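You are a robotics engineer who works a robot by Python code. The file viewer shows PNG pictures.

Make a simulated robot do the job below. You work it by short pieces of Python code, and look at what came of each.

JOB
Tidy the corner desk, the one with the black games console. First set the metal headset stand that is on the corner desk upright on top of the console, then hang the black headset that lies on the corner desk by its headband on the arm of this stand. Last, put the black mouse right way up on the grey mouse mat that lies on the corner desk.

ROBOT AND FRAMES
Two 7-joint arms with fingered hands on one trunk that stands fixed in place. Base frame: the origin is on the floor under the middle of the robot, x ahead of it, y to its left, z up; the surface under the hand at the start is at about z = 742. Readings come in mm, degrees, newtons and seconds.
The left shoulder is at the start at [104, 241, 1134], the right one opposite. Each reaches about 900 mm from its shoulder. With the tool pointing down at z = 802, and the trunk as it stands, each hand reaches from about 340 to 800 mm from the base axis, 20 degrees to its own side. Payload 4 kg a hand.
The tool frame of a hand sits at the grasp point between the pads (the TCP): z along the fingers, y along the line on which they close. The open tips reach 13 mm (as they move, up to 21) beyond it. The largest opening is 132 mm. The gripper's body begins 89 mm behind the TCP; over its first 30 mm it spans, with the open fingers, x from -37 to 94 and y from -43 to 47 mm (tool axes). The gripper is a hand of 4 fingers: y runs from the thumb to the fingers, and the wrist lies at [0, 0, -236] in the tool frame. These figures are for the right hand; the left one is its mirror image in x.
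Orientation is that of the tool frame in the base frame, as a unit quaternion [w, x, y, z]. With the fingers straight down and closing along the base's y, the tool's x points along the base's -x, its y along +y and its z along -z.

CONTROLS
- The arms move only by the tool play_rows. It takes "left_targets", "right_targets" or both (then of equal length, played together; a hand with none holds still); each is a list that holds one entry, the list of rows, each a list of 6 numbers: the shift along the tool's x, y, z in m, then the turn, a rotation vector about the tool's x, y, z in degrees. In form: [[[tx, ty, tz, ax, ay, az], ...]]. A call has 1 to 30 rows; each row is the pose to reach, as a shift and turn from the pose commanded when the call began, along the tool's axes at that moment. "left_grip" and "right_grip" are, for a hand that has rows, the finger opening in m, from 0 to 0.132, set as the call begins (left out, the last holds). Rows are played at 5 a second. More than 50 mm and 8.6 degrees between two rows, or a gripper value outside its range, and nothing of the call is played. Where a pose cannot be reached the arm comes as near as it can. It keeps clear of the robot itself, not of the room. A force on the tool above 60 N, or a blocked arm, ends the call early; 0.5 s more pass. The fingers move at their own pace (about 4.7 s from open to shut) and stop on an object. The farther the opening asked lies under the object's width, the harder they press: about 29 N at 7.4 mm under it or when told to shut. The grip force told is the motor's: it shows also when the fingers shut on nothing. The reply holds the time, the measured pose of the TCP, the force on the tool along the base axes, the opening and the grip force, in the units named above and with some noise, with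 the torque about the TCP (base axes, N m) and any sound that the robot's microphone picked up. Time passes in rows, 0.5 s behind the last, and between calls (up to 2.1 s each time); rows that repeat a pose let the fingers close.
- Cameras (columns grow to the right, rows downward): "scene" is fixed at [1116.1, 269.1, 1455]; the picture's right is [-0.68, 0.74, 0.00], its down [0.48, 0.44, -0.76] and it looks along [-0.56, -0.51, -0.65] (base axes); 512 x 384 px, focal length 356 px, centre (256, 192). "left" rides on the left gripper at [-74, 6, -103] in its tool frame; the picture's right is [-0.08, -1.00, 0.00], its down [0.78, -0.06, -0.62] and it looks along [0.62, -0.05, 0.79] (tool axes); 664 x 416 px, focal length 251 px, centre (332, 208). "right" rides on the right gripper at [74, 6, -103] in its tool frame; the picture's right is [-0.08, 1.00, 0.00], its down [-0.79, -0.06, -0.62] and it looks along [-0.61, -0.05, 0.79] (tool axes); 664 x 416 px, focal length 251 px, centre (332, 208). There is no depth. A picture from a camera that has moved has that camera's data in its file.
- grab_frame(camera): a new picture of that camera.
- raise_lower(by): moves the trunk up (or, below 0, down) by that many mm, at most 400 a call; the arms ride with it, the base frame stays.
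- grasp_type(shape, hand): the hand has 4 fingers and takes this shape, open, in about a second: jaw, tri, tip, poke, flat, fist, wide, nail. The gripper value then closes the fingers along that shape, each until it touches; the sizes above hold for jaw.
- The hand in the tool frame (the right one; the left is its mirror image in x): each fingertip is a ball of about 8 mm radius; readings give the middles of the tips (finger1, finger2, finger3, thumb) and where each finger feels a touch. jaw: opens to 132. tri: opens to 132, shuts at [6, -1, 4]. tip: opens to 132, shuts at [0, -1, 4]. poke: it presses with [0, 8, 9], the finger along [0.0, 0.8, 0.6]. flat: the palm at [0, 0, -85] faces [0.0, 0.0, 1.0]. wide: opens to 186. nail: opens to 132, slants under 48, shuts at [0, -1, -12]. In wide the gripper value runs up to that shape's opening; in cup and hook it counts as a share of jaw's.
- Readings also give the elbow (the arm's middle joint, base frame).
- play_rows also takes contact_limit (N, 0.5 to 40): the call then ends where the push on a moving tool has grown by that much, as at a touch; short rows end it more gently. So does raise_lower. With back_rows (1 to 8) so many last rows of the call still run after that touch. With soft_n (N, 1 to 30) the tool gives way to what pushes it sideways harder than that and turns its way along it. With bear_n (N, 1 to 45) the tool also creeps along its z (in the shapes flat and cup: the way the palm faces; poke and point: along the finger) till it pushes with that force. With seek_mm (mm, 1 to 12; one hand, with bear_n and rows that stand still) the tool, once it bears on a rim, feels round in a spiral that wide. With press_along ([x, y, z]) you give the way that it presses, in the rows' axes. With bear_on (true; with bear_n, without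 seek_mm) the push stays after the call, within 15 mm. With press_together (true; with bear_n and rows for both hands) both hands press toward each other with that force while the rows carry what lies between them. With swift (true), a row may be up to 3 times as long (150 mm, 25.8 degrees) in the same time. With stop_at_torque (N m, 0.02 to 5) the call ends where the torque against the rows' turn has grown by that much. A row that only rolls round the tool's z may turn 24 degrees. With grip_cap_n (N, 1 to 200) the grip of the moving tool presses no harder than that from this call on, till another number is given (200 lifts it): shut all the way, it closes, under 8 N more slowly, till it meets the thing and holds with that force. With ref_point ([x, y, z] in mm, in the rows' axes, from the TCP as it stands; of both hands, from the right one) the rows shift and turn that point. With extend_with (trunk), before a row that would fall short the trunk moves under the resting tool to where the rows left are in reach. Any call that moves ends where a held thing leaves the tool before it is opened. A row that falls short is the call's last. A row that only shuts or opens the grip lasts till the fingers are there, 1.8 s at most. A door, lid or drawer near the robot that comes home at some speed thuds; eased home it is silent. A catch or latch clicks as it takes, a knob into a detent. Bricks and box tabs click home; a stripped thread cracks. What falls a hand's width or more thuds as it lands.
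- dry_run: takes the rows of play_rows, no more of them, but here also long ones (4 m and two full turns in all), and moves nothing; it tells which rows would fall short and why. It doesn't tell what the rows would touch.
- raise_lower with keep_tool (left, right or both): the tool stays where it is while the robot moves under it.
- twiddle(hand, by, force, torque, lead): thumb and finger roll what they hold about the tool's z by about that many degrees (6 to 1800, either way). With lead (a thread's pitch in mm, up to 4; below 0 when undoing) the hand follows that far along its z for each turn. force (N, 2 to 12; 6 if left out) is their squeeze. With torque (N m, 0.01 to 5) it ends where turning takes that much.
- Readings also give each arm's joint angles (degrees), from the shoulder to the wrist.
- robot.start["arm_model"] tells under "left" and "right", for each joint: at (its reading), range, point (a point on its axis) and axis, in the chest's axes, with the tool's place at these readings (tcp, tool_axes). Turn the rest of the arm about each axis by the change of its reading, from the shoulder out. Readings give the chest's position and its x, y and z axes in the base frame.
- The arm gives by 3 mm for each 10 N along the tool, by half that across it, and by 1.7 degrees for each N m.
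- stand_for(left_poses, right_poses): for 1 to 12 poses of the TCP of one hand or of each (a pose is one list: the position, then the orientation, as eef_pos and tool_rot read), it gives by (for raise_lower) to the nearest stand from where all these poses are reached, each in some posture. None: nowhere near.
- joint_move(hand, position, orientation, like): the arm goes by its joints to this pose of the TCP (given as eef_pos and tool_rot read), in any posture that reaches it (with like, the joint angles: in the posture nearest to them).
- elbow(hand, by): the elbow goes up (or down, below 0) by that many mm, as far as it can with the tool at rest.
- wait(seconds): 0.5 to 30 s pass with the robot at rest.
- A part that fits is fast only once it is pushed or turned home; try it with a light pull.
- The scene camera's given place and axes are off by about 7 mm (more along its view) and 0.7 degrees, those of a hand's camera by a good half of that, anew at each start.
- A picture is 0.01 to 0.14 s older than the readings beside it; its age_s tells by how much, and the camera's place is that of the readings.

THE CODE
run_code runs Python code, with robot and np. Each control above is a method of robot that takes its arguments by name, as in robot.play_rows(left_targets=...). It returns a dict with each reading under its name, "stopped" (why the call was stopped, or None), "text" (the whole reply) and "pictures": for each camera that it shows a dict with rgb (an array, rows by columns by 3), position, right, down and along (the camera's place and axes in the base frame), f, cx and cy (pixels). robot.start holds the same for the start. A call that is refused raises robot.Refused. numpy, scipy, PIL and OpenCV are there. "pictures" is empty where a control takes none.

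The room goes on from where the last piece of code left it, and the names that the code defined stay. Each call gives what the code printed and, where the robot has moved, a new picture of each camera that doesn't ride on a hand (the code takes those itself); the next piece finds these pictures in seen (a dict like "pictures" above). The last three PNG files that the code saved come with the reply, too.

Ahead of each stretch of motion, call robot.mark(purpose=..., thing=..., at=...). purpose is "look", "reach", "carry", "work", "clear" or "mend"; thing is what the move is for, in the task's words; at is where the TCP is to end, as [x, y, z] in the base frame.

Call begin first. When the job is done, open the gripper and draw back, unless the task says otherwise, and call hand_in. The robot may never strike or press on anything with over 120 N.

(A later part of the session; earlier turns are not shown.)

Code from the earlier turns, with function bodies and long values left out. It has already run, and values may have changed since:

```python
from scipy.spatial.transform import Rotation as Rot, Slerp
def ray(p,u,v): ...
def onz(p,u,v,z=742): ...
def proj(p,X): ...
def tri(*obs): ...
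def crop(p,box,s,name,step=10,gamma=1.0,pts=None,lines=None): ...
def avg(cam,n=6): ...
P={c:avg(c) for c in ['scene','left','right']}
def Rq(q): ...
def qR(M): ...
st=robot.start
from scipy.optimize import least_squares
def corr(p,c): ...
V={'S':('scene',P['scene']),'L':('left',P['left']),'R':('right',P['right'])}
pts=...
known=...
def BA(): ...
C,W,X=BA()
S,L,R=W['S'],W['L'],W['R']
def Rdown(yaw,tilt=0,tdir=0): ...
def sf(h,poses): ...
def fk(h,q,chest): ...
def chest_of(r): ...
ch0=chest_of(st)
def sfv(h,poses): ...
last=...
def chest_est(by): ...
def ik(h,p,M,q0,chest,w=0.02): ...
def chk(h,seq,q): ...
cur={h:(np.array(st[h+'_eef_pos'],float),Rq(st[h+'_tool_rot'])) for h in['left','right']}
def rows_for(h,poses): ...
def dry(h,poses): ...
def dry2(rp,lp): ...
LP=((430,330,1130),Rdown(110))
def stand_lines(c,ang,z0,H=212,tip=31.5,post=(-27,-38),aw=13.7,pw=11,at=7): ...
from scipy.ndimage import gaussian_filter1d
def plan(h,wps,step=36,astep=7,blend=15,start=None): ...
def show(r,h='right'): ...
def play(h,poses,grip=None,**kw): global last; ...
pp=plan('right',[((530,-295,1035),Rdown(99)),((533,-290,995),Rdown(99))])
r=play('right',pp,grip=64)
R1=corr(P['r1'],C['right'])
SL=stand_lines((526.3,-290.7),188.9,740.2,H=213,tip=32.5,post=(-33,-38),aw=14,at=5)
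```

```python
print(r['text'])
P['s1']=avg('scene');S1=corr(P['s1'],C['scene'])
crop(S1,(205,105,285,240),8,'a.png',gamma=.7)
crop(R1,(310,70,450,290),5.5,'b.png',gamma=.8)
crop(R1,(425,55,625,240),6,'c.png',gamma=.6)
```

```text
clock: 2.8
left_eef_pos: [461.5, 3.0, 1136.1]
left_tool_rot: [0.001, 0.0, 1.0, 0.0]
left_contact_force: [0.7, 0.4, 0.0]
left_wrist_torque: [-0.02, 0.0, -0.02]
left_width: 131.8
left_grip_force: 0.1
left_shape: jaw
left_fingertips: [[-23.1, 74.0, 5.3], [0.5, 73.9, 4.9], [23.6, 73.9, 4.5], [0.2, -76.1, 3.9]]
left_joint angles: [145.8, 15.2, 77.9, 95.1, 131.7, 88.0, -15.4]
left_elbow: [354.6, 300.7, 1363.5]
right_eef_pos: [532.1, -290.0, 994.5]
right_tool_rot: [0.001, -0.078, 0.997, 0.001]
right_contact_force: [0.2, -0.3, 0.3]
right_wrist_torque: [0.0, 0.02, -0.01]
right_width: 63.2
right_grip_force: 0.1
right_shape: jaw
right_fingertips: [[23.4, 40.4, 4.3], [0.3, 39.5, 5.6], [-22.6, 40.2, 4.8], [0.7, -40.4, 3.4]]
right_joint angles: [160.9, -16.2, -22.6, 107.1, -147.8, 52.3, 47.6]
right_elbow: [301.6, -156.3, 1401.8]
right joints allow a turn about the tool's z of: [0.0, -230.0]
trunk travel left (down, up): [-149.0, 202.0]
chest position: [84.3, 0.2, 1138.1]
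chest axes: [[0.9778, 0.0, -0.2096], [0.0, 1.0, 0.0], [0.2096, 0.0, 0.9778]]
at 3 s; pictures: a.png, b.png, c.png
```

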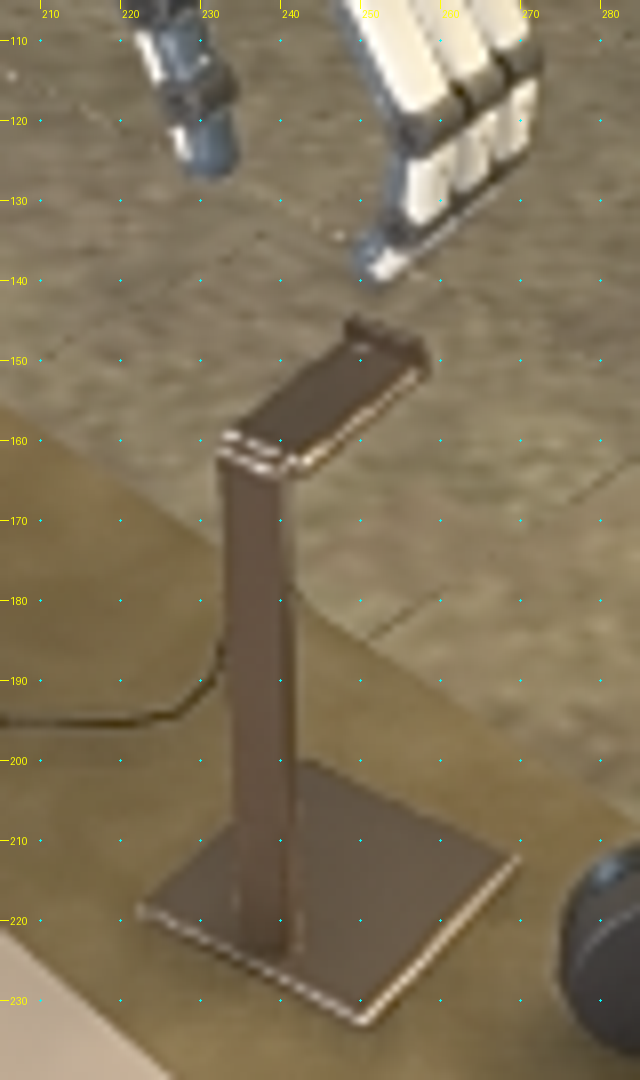

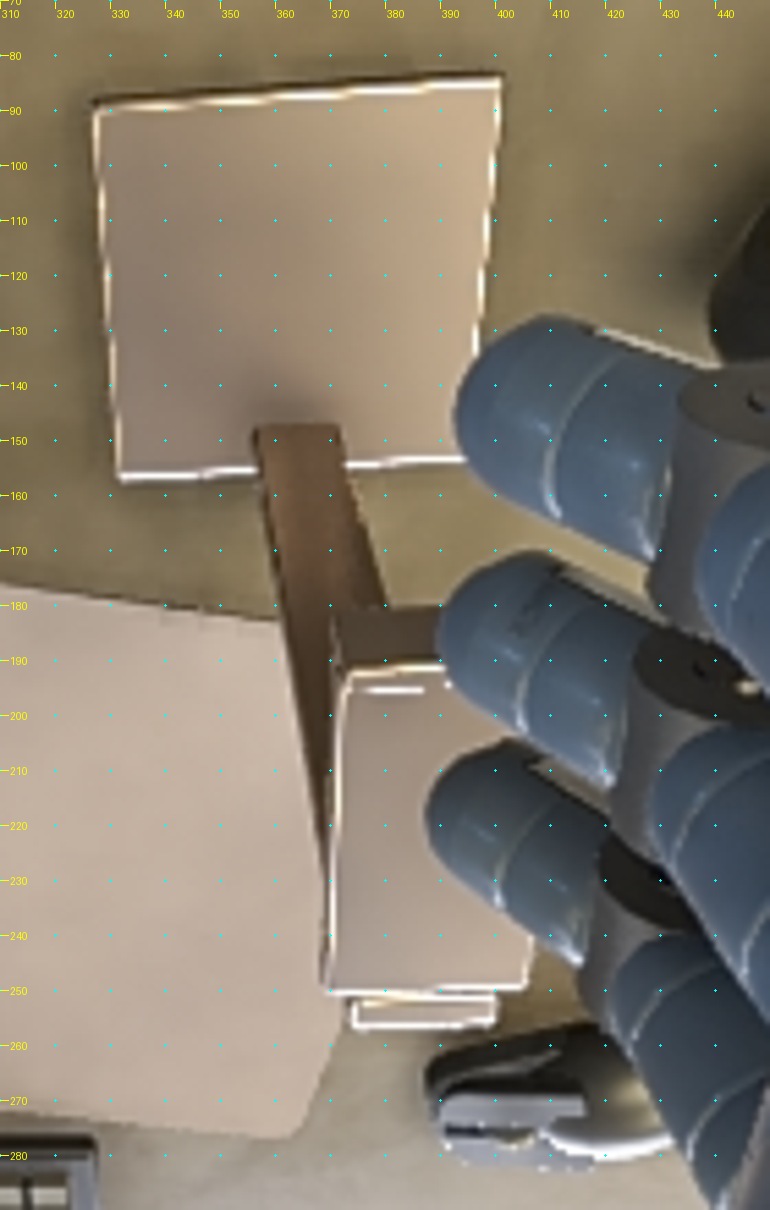

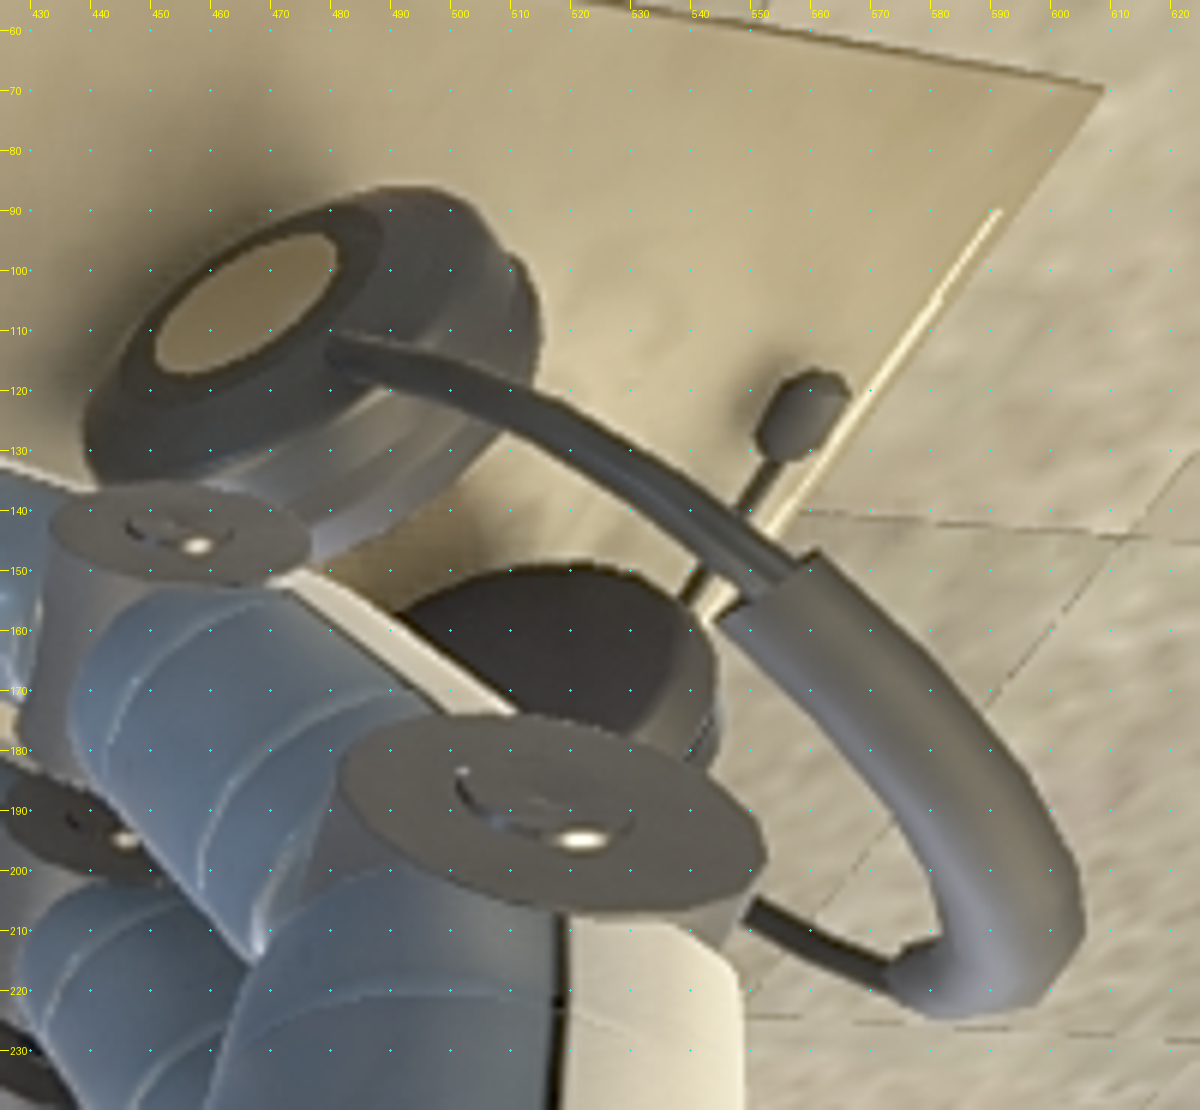

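```python
V['R1']=('right',P['r1'])
P['l1']=avg('left')
pts['d1'][0].append(('R1',609,69.8))
pts['clip'][0].append(('R1',244,143))
pts['clip2'][0].append(('R1',254,31))
pts['m1'][0].append(('R1',278,171.7));pts['m2'][0].append(('R1',274.7,267.5));pts['m3'][0].append(('R1',365,277.5))
pts['key'][0].append(('R1',309,316.5));pts['mic'][0].append(('R1',558.8,124.2))
pts['nNL']=([('S',270,212.2),('R1',400.8,84.8)],'base')
pts['nFR']=([('S',222.3,218.5),('R1',331.5,156.8)],'base')
pts['armBR']=([('S',233.2,159.2),('R1',369.7,250.4)],None)
pts['armBL']=([('S',242.8,163),('R1',405.3,249.3)],None)
pts['postBR']=([('S',232.6,161.2),('R1',374.2,256.5)],None)
pts['postBL']=([('S',239.5,164),('R1',399.5,256)],None)
pts['nlipR']=([('S',249,144.5),('R1',373,192.5)],None)
tp=[np.array(r['right_eef_pos'])+Rq(r['right_tool_rot'])@np.array(t) for t in r['right_fingertips']]
known+=[('R1',tp[0],410,145.5,2),('R1',tp[1],405.5,186,2),('R1',tp[2],401.5,218.5,2),('R1',tp[3],255,197.5,2),('S',tp[3],231.6,124,.7),('S',tp[2],252.6,137,.7)]
C,W,X=BA();S,L,R,R1=W['S'],W['L'],W['R'],W['R1'];S1=corr(P['s1'],C['scene']);L1=corr(P['l1'],C['left'])
for c,Xk,u,v,s in known: print(c,(proj(W[c],Xk)-[u,v]).round(1),end=';')
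zb=X['nNL'][2]
cs=np.array([onz(R1,400.8,84.8,zb),onz(R1,327.2,89.8,zb),onz(R1,331.5,156.8,zb),onz(S1,250.6,232.6,zb)]);print(cs,cs.mean(0))
d=cs[0]+cs[1]-cs[2]-cs[3];e=cs[0]-cs[1];print(np.degrees(np.arctan2(d[1],d[0]))+360,np.degrees(np.arctan2(e[1],e[0]))+90)
crop(L1,(400,0,664,110),5,'c.png',gamma=.7)
```

```text
cost 24.785469594112982 199 {'scene': array([ 0.65, -3.53,  2.69,  0.21,  0.84, -0.32]), 'left': array([-0.65,  1.12, 10.79, -0.06, -0.06,  0.14]), 'right': array([ 0.01, -1.48, -4.31, -0.07,  0.13,  0.41])} [741.1 747.  743.7 794.9]
bNL [ 469.6 -250.2  747. ] [[-0.2, -0.4], [0.4, -0.5], [0.2, -0.4]]
bNR [ 484.4 -345.3  747. ] [[0.2, -0.3], [0.2, -0.1]]
bFL [ 565.4 -235.1  747. ] [[-0.0, 0.2], [-0.1, -0.1]]
bFR [ 580.7 -330.4  747. ] [[0.0, 0.1], [-0.1, -0.0]]
d1 [490.9  64.7 741.1] [[0.7, -0.7], [0.2, -0.2], [-0.3, 0.4], [-1.0, 0.4]]
d2 [ 441.  -729.   741.1] [[1.3, 0.1], [-0.2, 0.3]]
clip [ 622.  -412.7  744.4] [[0.2, 0.3], [0.2, 0.2], [-0.2, -0.0]]
ctip [ 741.1 -399.7  744.2] [[-0.1, -0.0], [0.0, -0.0]]
clip2 [ 482.4 -381.6  741.9] [[-0.1, -0.3], [0.2, 0.0], [0.2, 0.1]]
m1 [ 668.2 -365.3  743.7] [[0.5, 0.4], [0.1, 0.4], [-0.3, -0.1]]
m2 [ 916.1 -386.9  743.7] [[-0.1, -0.3], [0.3, -0.2], [-0.1, 0.4]]
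m3 [ 936.4 -182.7  743.8] [[0.2, 0.3], [0.4, 0.3], [-1.1, -0.4]]
c1 [ 604.1 -454.2  794.9] [[-0.1, 0.3], [-0.0, -0.1]]
c2 [ 791.8 -536.1  794.8] [[0.1, -0.7], [0.1, 0.5]]
c3 [ 500.1 -691.5  794.9] [[-0.6, 0.3], [0.1, -0.3]]
key [1078.5 -306.3  766. ] [[-0.1, -0.1], [0.3, 0.2], [-0.1, -0.4]]
lipR [ 495.  -314.9  958.9] [[-0.7, -0.1], [-0.1, 2.5], [-0.3, 0.4]]
lipL [ 490.  -282.3  960.2] [[-0.0, -0.0], [-0.0, -0.0]]
mic [558.9  35.2 751.7] [[0.1, -0.0], [0.3, 0.1], [-0.3, -0.1]]
nNL [ 525.6 -198.   747. ] [[-0.4, 0.4], [0.1, -0.2]]
nFR [ 634.4 -280.2  747. ] [[0.2, -0.1], [-0.0, 0.1]]
armBR [ 614.5 -250.   954.9] [[-0.2, -0.1], [0.1, -0.0]]
armBL [ 610.4 -220.4  955.7] [[0.1, 0.0], [-0.0, 0.0]]
postBR [ 621.7 -244.9  955.2] [[-0.2, -0.1], [0.1, -0.0]]
postBL [ 619.  -223.3  955.8] [[0.1, 0.0], [-0.0, 0.0]]
nlipR [ 549.4 -259.7  962.7] [[-0.7, -0.1], [0.1, -0.1]]
S [ 0.2 -0.3];S [0.5 0. ];S [0.2 0.2];S [0.3 0.8];S [-0.3  1. ];R [-0.5  1.1];R [1.8 0.8];R [ 0.7 -0.2];R [0.2 1.1];L [-1.4 -2.2];L [ 0.6 -1.1];L [ 0.1 -0.8];L [ 3.7 -0.4];R1 [ 1.3 -0.8];R1 [-1.5 -1.1];R1 [0.3 0.1];R1 [-0.8 -0.2];S [ 0.1 -0.6];S [-0.2 -0.1];[[ 525.75 -198.07  747.01]
 [ 538.62 -292.76  747.01]
 [ 634.18 -280.18  747.01]
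 [ 620.6  -184.66  747.01]] [ 579.79 -238.92  747.01]
187.77062325814904 187.74080181173917
at 3 s; pictures: c.png
```

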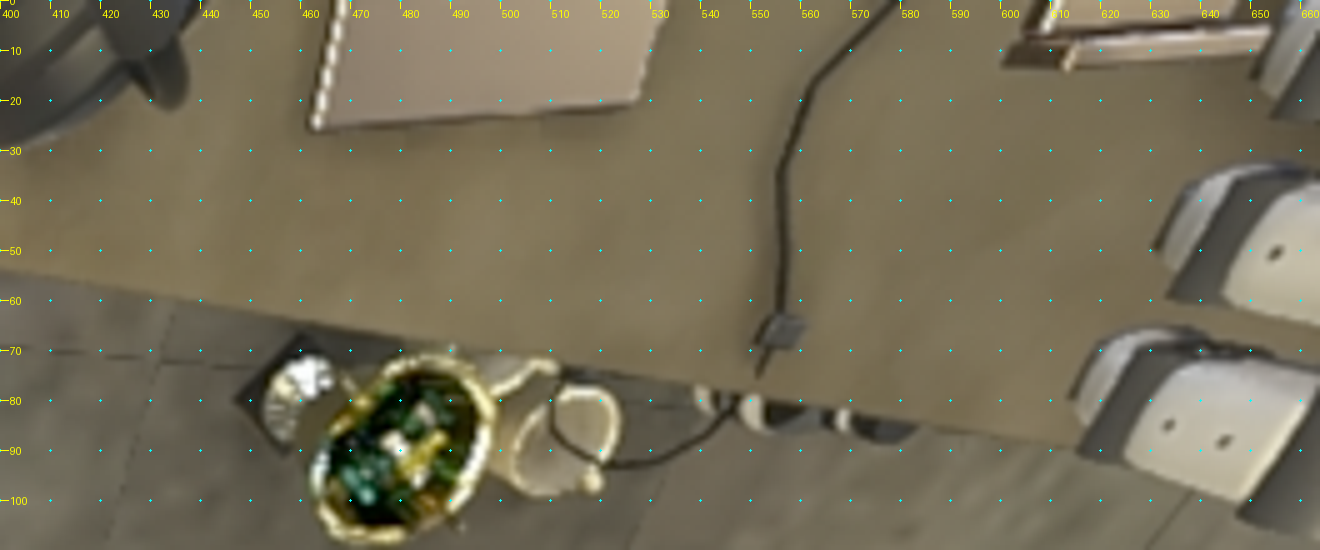

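```python
G=np.array([585,-238.9,955.]);MG=Rdown(97.8)
robot.mark(purpose='reach',thing='metal headset stand',at=G.tolist())
pp=plan('right',[((584,-240,989),MG),(G,MG)],step=26,blend=8)
print([p.round(0).tolist() for p,M in pp])
r=play('right',pp)
P['r2']=avg('right',3);R2=corr(P['r2'],C['right'])
def SLn(c,a,z0): return stand_lines(c,a,z0,H=213.5,tip=32,post=(-33,-40),aw=15,at=5)
crop(R2,(200,0,480,260),4,'b.png',gamma=.8,lines=SLn((579.8,-239.2),187.8,741))
S2=corr(avg('scene',3),C['scene']);crop(S2,(205,105,285,240),8,'a.png',gamma=.7,lines=SLn((579.8,-239.2),187.8,741))
```

```text
[[538.0, -285.0, 994.0], [550.0, -274.0, 993.0], [566.0, -258.0, 991.0], [581.0, -243.0, 987.0], [585.0, -239.0, 971.0], [585.0, -239.0, 959.0], [585.0, -239.0, 955.0]]
t 4.5 stopped None {'eef_pos': [583.8, -238.0, 956.1], 'tool_rot': [0.0, -0.069, 0.998, 0.0], 'contact_force': [-0.4, -0.2, 0.3], 'wrist_torque': [0.01, 0.04, -0.03], 'width': 63.2, 'grip_force': 0.1, 'shape': 'jaw', 'fingertips': [[23.4, 40.4, 4.3], [0.3, 39.5, 5.6], [-22.6, 40.2, 4.8], [0.7, -40.4, 3.4]], 'joint angles': [153.0, -16.3, -15.9, 96.8, -150.3, 50.9, 59.6], 'elbow': [338.7, -154.8, 1370.2]} {"right joints allow a turn about the tool's z of": [0.0, -240.0], 'trunk travel left (down, up)': [-149.0, 202.0], 'chest position': [84.7, 0.2, 1137.7], 'chest axes': [[0.9776, 0.0, -0.2106], [0.0, 1.0, 0.0], [0.2106, 0.0, 0.9776]]}
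at 5 s; pictures: scene, b.png, a.png
```

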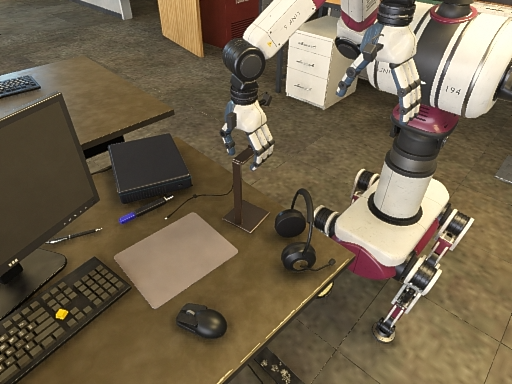

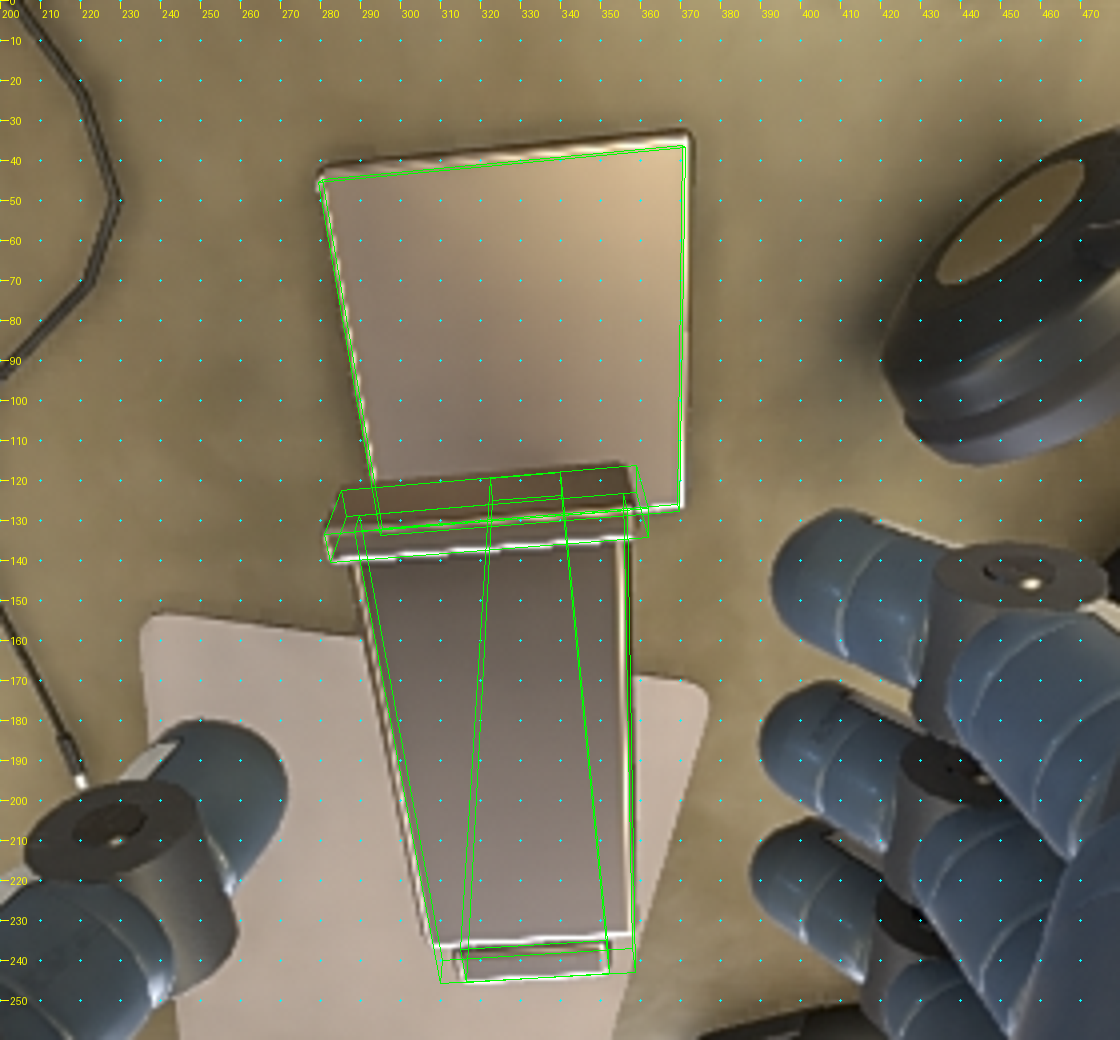

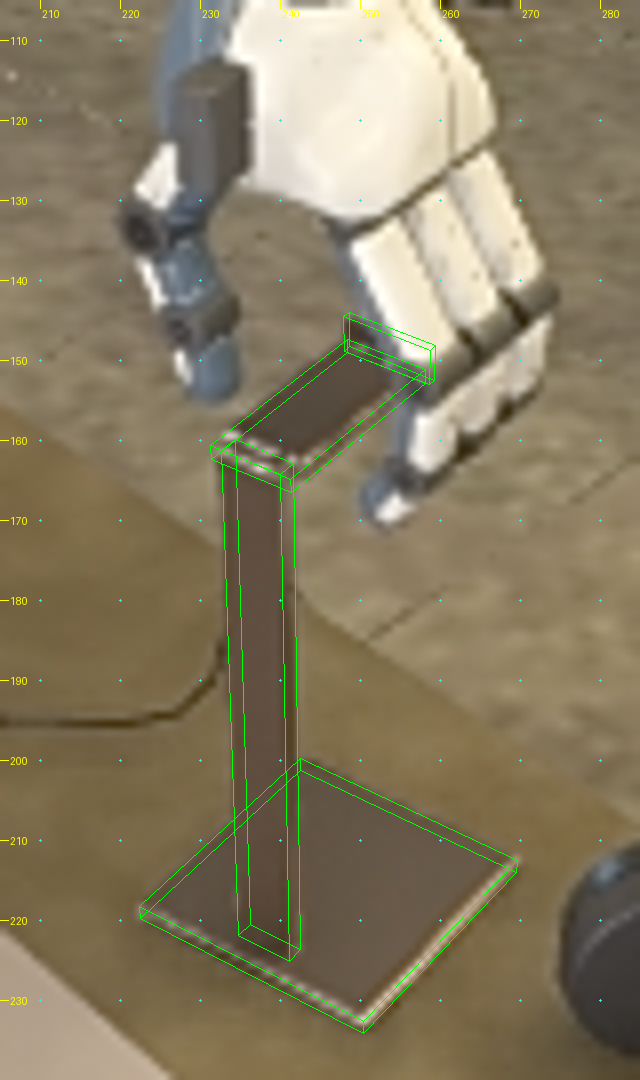

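```python
G=np.array([585,-239.2,954.])
r=play('right',[(G,MG)]*8,grip=21)
P['r3']=avg('right',3);R3=corr(P['r3'],C['right'])
crop(R3,(200,0,480,260),4,'b.png',gamma=.8,lines=SLn((579.8,-239.2),187.8,741))
```

```text
t 7.3 stopped None {'eef_pos': [586.2, -239.3, 954.0], 'tool_rot': [-0.001, -0.07, 0.998, -0.001], 'contact_force': [-1.0, 0.0, -0.4], 'mean force': [-0.18, 0.04, 0.18], 'wrist_torque': [-0.08, 0.04, 0.01], 'width': 10.9, 'grip_force': 1.4, 'shape': 'jaw', 'fingertips': [[22.9, 13.4, 3.9], [0.1, 13.1, 5.1], [-23.3, 12.9, 4.6], [-0.3, -14.2, 3.4]], 'touch': [[23.2, 21.0, -12.4], [-0.6, 21.6, -11.4], [-22.6, 19.9, -9.4], [0.0, -11.3, -7.4]], 'joint angles': [152.7, -16.4, -16.0, 96.7, -150.3, 50.7, 59.5], 'elbow': [338.3, -154.8, 1370.8]} {"right joints allow a turn about the tool's z of": [0.0, -240.0], 'trunk travel left (down, up)': [-149.0, 202.0], 'chest position': [85.5, 0.4, 1137.5], 'chest axes': [[0.9775, 0.0, -0.2108], [0.0, 1.0, 0.0001], [0.2108, -0.0001, 0.9775]]}
at 7 s; pictures: scene, b.png
```

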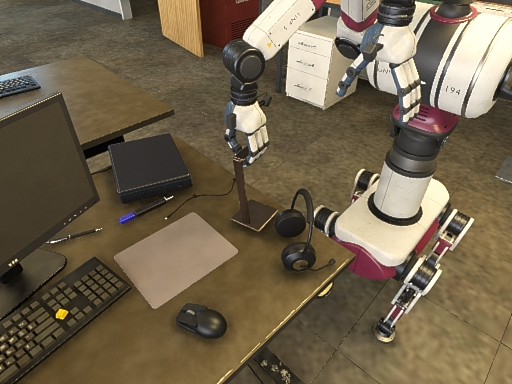

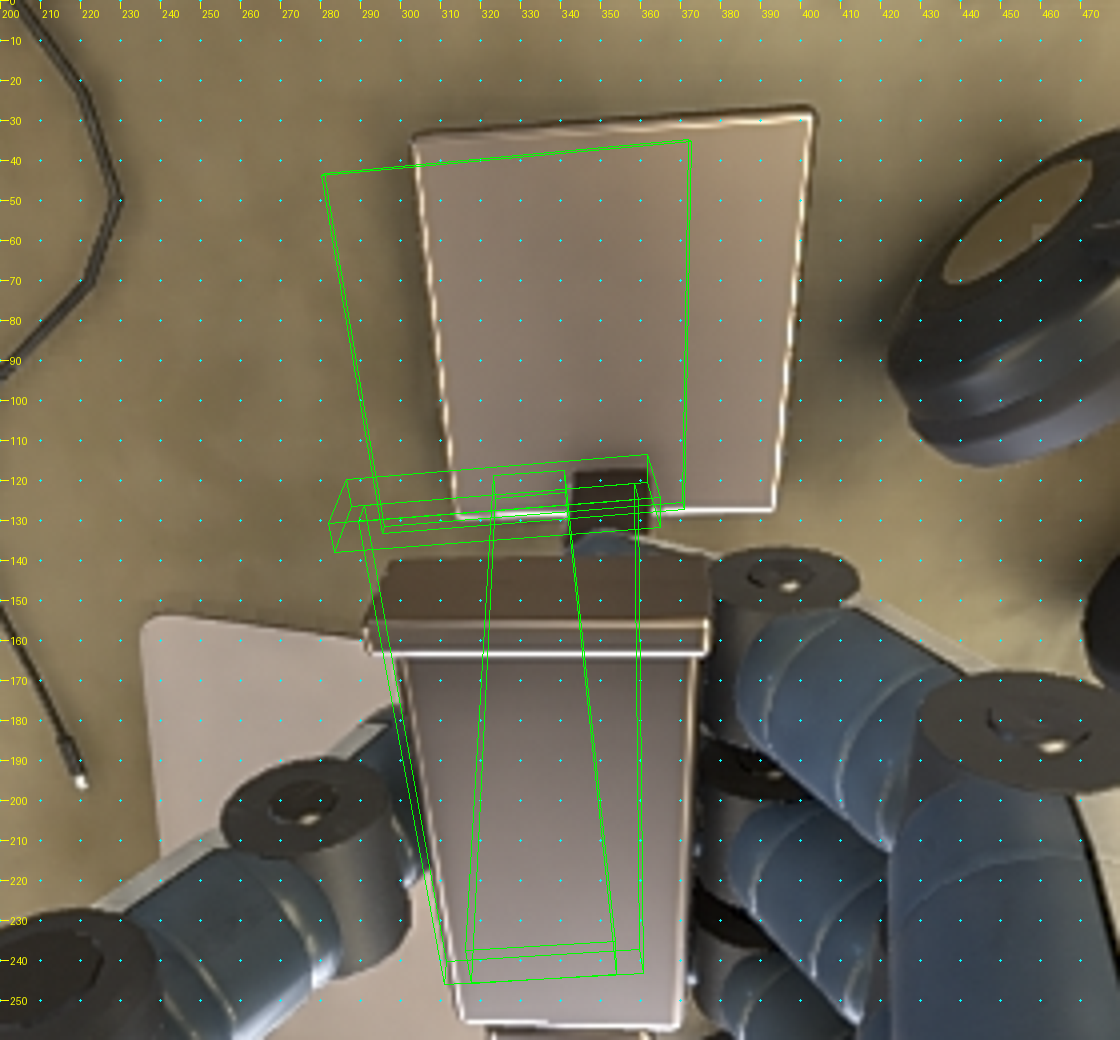

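```python
P['r3']=avg('right',4);R3=corr(P['r3'],C['right']);S3=corr(avg('scene',4),C['scene'])
crop(R3,(270,10,430,290),4.2,'b.png',gamma=.8)
crop(S3,(205,105,295,240),8,'a.png',gamma=.7)
print(r['text'])
```

```text
clock: 7.3
left_eef_pos: [461.8, 2.8, 1136.0]
left_tool_rot: [0.001, 0.0, 1.0, 0.0]
left_contact_force: [0.6, -0.3, 0.4]
left_mean force: [-0.12, -0.12, 0.1]
left_wrist_torque: [-0.01, 0.01, -0.02]
left_width: 131.8
left_grip_force: 0.0
left_shape: jaw
left_fingertips: [[-23.1, 74.0, 5.3], [0.5, 73.9, 4.9], [23.6, 73.9, 4.5], [0.2, -76.1, 3.9]]
left_joint angles: [145.8, 15.2, 78.0, 95.1, 131.7, 88.1, -15.4]
left_elbow: [354.6, 300.7, 1363.5]
right_eef_pos: [586.2, -239.3, 954.0]
right_tool_rot: [-0.001, -0.07, 0.998, -0.001]
right_contact_force: [-1.0, 0.0, -0.4]
right_mean force: [-0.18, 0.04, 0.18]
right_wrist_torque: [-0.08, 0.04, 0.01]
right_width: 10.9
right_grip_force: 1.4
right_shape: jaw
right_fingertips: [[22.9, 13.4, 3.9], [0.1, 13.1, 5.1], [-23.3, 12.9, 4.6], [-0.3, -14.2, 3.4]]
right_touch: [[23.2, 21.0, -12.4], [-0.6, 21.6, -11.4], [-22.6, 19.9, -9.4], [0.0, -11.3, -7.4]]
right_joint angles: [152.7, -16.4, -16.0, 96.7, -150.3, 50.7, 59.5]
right_elbow: [338.3, -154.8, 1370.8]
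right joints allow a turn about the tool's z of: [0.0, -240.0]
trunk travel left (down, up): [-149.0, 202.0]
chest position: [85.5, 0.4, 1137.5]
chest axes: [[0.9775, 0.0, -0.2108], [0.0, 1.0, 0.0001], [0.2108, -0.0001, 0.9775]]
at 7 s; pictures: b.png, a.png
```

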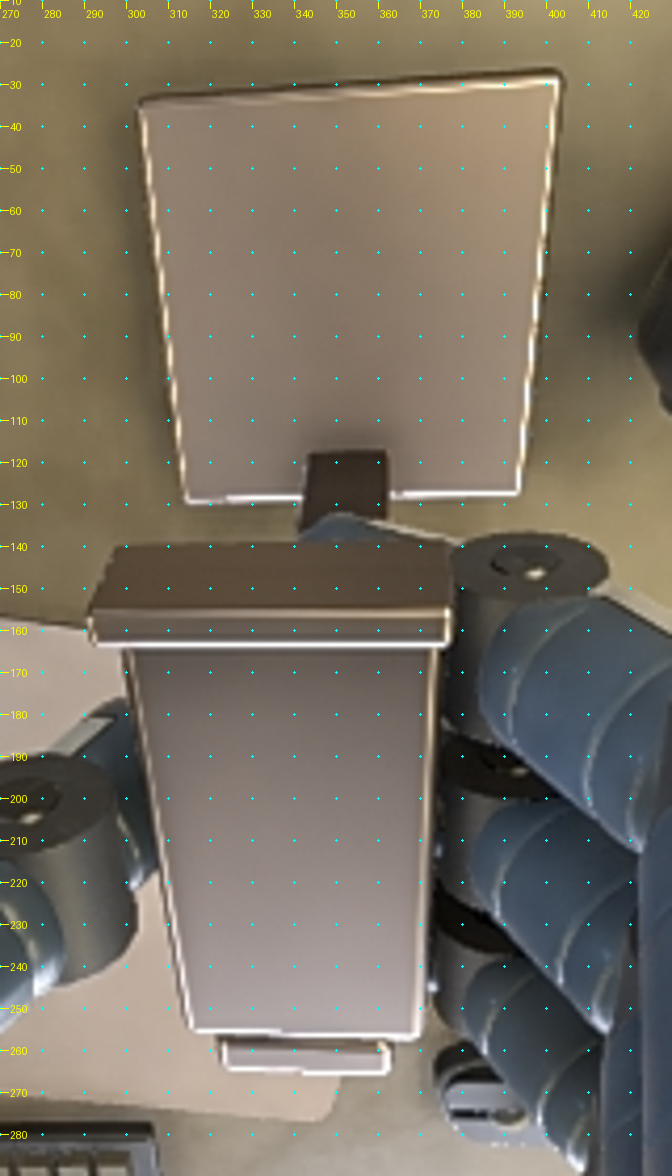

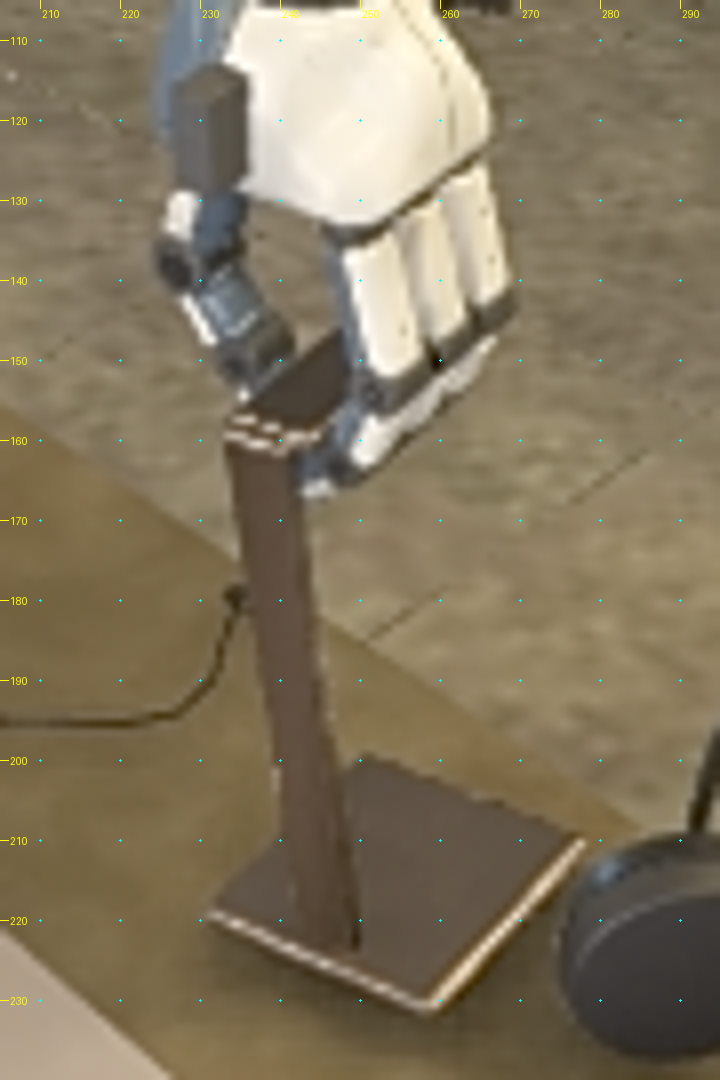

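```python
# stand frame: x along arm, y = z cross x (right side in earlier naming), z up from the bottom
SP={'NL':(48,-48,6),'NR':(48,48,6),'FL':(-48,-48,6),'FR':(-48,48,6),'aBR':(-33,15,213.5),'aBL':(-33,-15,213.5),'lR':(32,16.3,221.5),'lL':(32,-16.3,221.5),'pR':(-40,11,213.5),'pL':(-40,-11,213.5)}
def fit_stand(obs,c0,a0):
    def un(x): return x[:3],Rot.from_euler('ZYX',x[3:],degrees=True).as_matrix()
    def f(x):
        o,M=un(x);return np.concatenate([proj(p,o+M@SP[n])-[u,v] for p,n,u,v in obs])
    s=least_squares(f,np.r_[c0,a0,0,0]);print('stand',s.x,'rms',np.sqrt(np.mean(s.fun**2)).round(2));return un(s.x)
so,sM=fit_stand([(R3,'NR',303.5,34.8),(R3,'NL',402.8,28.6),(R3,'FR',314.3,129.3),(R3,'FL',393.4,127.2),(R3,'aBR',315.5,255),(R3,'aBL',370,256.7),(R3,'lR',292.8,163.3),(R3,'lL',376.5,163.2),(R3,'pR',323.8,264.3),(R3,'pL',362.5,265.2),
 (S3,'NL',278,210.2),(S3,'FL',258.7,231.3),(S3,'FR',231,219)],[580,-215,750],188)
pT,MT=np.array(r['right_eef_pos']),Rq(r['right_tool_rot'])
so_t,sM_t=MT.T@(so-pT),MT.T@sM;print(so_t,sM_t)
ad=135;sc=np.array([632,-597,795.])
MS=Rot.from_euler('Z',ad,degrees=True).as_matrix()
MP=MS@sM_t.T;PP=sc-MP@so_t;print(PP,MP)
dry('right',[(G+[0,-15,50],MG),((605,-420,1035),Rdown(72)),(PP+[0,0,25],MP),(PP,MP),(PP+[0,0,50],MP)])
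print(np.linalg.norm(PP+[0,0,50]-236*MP[:,2]-[104,-241,1134]))
```

```text
stand [ 570.74 -214.29  755.06  187.25   -2.94   -5.89] rms 0.74
[ 11.39  27.3  198.91] [[ 1.    0.02 -0.05]
 [ 0.01 -0.99 -0.11]
 [-0.05  0.1  -0.99]]
[ 629.03 -602.74  996.  ] [[-0.72  0.69 -0.04]
 [ 0.69  0.71 -0.11]
 [-0.05 -0.11 -0.99]]
every row is in reach
right fingertips at the last pose, as now bent (base frame): [[621.0, -578.0, 1040.0], [638.0, -594.0, 1040.0], [655.0, -610.0, 1041.0], [619.0, -613.0, 1045.0]]
647.9258992095383
at 7 s; pictures: scene
```

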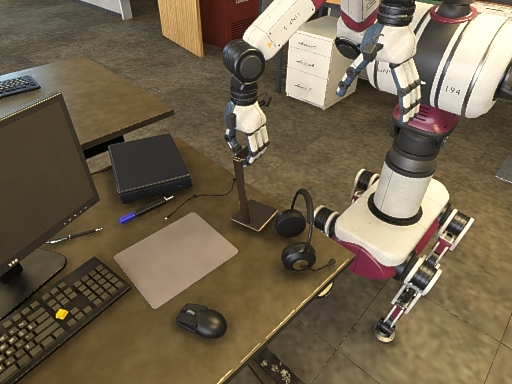

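```python
ad=138;sc=np.array([636,-594,795.])
def hand_for(c,a):
    M=Rot.from_euler('Z',a,degrees=True).as_matrix()@sM_t.T;return np.array(c,float)-M@so_t,M
PP,MP=hand_for(sc,ad)
robot.mark(purpose='carry',thing='metal headset stand',at=PP.round(0).tolist())
pp=plan('right',[hand_for((584,-262,795),184),hand_for((600,-360,824),170),hand_for(sc+[-4,25,29],ad+3),hand_for(sc+[0,0,16],ad)],step=22,astep=4,blend=14)
print(len(pp))
r=play('right',pp)
R4=corr(avg('right',4),C['right']);S4=corr(avg('scene',4),C['scene'])
crop(R4,(150,0,500,290),4,'b.png',gamma=.8,lines=SLn(sc,ad,811))
crop(S4,(100,50,200,210),7,'a.png',gamma=.7,lines=SLn(sc,ad,811))
```

```text
21
t 12.8 stopped None {'eef_pos': [634.1, -598.7, 1012.1], 'tool_rot': [0.003, 0.349, 0.935, -0.058], 'contact_force': [0.0, -0.3, -4.5], 'wrist_torque': [-0.02, 0.04, 0.01], 'width': 11.0, 'grip_force': 1.1, 'shape': 'jaw', 'fingertips': [[23.1, 13.2, 6.0], [-0.2, 14.5, 6.0], [-23.0, 16.0, 5.9], [-0.3, -15.8, 4.3]], 'touch': [[22.6, 21.9, -10.0], [-0.6, 20.4, -9.7], [-23.7, 19.3, -7.0], [0.4, -10.8, -3.0]], 'joint angles': [126.1, 15.4, -57.3, 39.9, -140.3, 82.4, 85.0], 'elbow': [407.7, -355.3, 1251.3]} {"right joints allow a turn about the tool's z of": [90.0, -260.0], 'trunk travel left (down, up)': [-149.0, 202.0], 'chest position': [85.8, 0.1, 1137.4], 'chest axes': [[0.9774, 0.0001, -0.2113], [0.0, 1.0, 0.0004], [0.2113, -0.0004, 0.9774]]}
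at 13 s; pictures: scene, b.png, a.png
```

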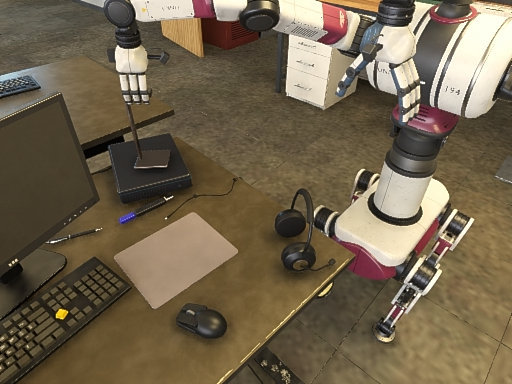

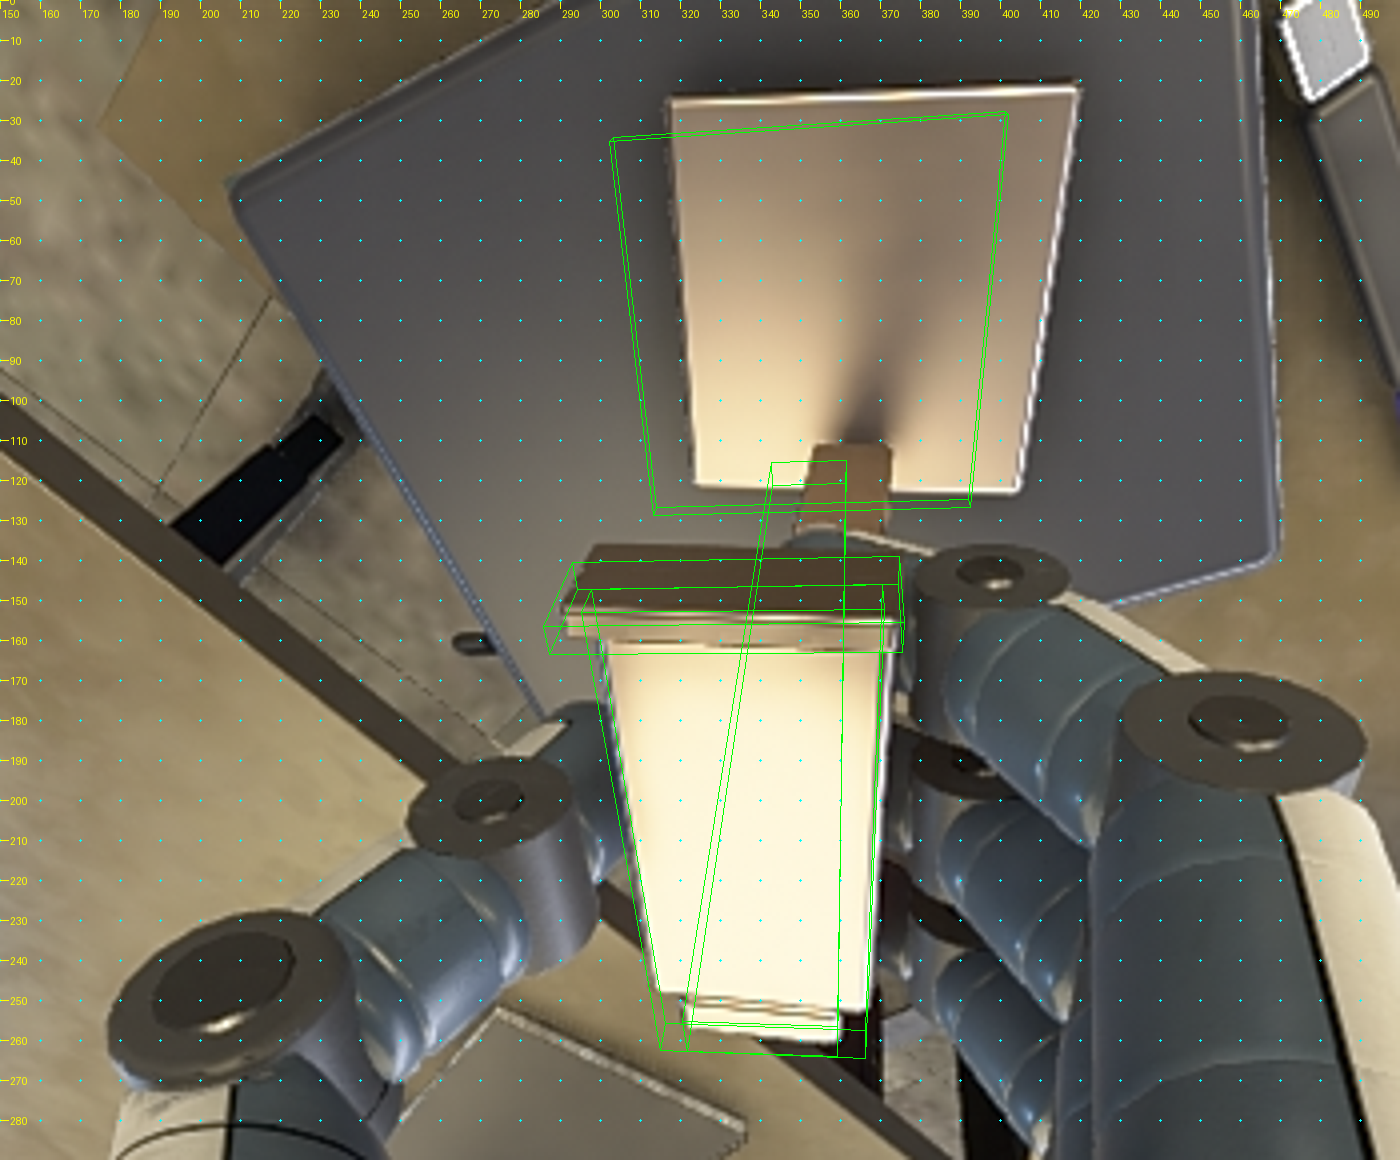

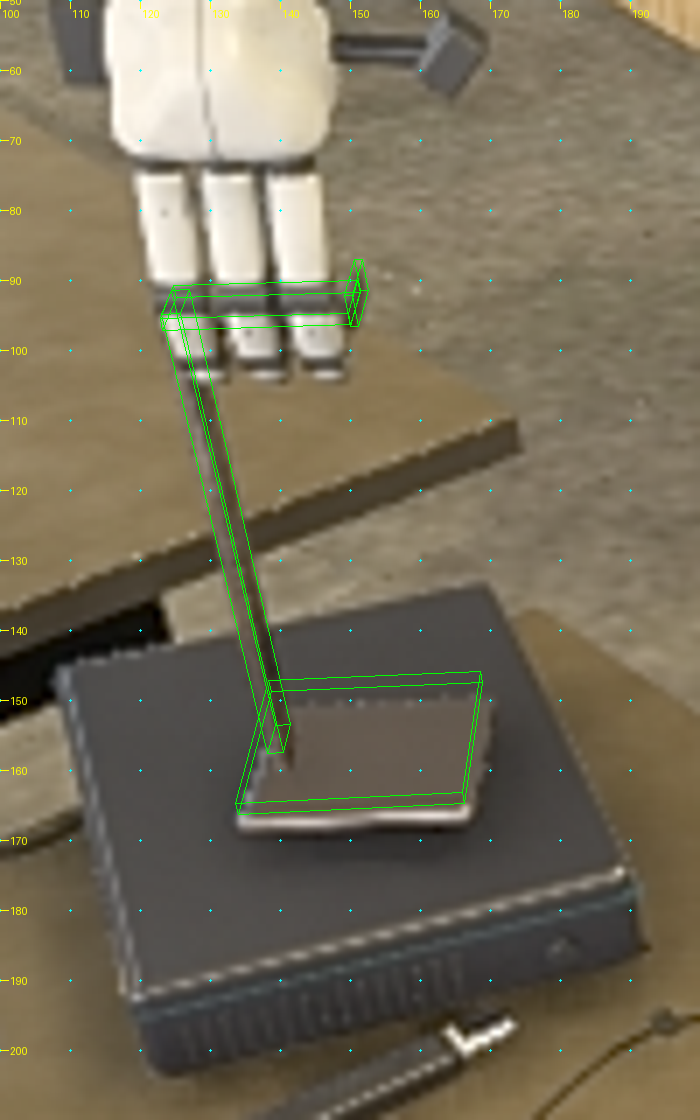

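```python
so,sM=fit_stand([(R4,'NR',317.7,25.3),(R4,'NL',419.3,22.2),(R4,'FR',324,121),(R4,'FL',404.8,122.7),(R4,'aBR',314.3,248),(R4,'aBL',366.7,252.3),(R4,'lR',292,158.5),(R4,'lL',373.5,162.3),(R4,'pR',321.7,256.7),(R4,'pL',359,260.5),
 (S4,'NL',167,165.8),(S4,'FL',134,167)],[636,-590,810],138)
print([ (so+sM@[i,j,0]).round(0) for i in(-48,48) for j in(-48,48)])
print('console',onz(R4,468,139.5,795),onz(R4,209,50.5,795),tri((R4,468,139.5),(S,119.3,192.5),(R,309.5,234)),tri((R4,209,50.5),(S,169.3,133.3),(R,198.2,120.3)))
pT,MT=np.array(r['right_eef_pos']),Rq(r['right_tool_rot'])
so_t,sM_t=MT.T@(so-pT),MT.T@sM
sc=np.array([637,-593,795.])
PP,MP=hand_for(sc,ad);print(PP,np.linalg.norm(PP+[0,0,40]-236*MP[:,2]-[106,-241,1133]))
pp=plan('right',[(PP+[0,0,-3],MP)],step=6,astep=1)
dry('right',pp)
r=play('right',pp+[pp[-1]])
R5=corr(avg('right',4),C['right']);S5=corr(avg('scene',4),C['scene'])
crop(R5,(150,0,500,290),4,'b.png',gamma=.8,lines=SLn(sc,ad,795))
crop(S5,(100,50,200,210),7,'a.png',gamma=.7,lines=SLn(sc,ad,795))
```

```text
stand [ 641.69 -579.24  808.52  137.07   -1.56   -3.88] rms 0.71
[array([ 710., -577.,  810.]), array([ 644., -647.,  804.]), array([ 639., -512.,  813.]), array([ 574., -582.,  807.])]
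console [ 792.8  -535.24  795.  ] [ 499.6  -689.45  795.  ] (array([ 792.9, -535.9,  793.2]), [1.1, 0.1, 1.1]) (array([ 499.6, -689.2,  797.2]), [0.9, 0.6, 1.2])
[ 634.88 -598.58  999.56] 642.5705488075689
every row is in reach
right fingertips at the last pose, as now bent (base frame): [[626.0, -574.0, 987.0], [644.0, -588.0, 988.0], [662.0, -602.0, 990.0], [625.0, -611.0, 996.0]]
cur from measurement
t 14.4 stopped stopped in row 7 (right hand): the held thing left the tool; the commanded pose is now the measured one {'eef_pos': [633.8, -598.9, 996.6], 'tool_rot': [0.003, 0.339, 0.936, -0.092], 'contact_force': [-0.6, 0.9, 0.1], 'wrist_torque': [-0.04, -0.02, 0.01], 'width': 17.6, 'grip_force': 0.1, 'shape': 'jaw', 'fingertips': [[23.7, 18.0, 6.4], [-0.3, 17.3, 6.7], [-23.3, 17.4, 4.9], [-0.1, -18.9, 3.7]], 'touch': [None, None, [-30.5, 18.6, 5.0], None], 'joint angles': [124.6, 12.3, -58.4, 43.6, -140.9, 78.5, 84.2], 'elbow': [412.8, -340.2, 1246.0]} {"right joints allow a turn about the tool's z of": [90.0, -260.0], 'trunk travel left (down, up)': [-148.0, 203.0], 'chest position': [85.2, 0.4, 1137.5], 'chest axes': [[0.9776, 0.0, -0.2107], [0.0, 1.0, 0.0001], [0.2107, -0.0001, 0.9776]], 'stopped in row 7 (right hand)': 'the held thing left the tool; the commanded pose is now the measured one'}
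at 14 s; pictures: scene, b.png, a.png
```

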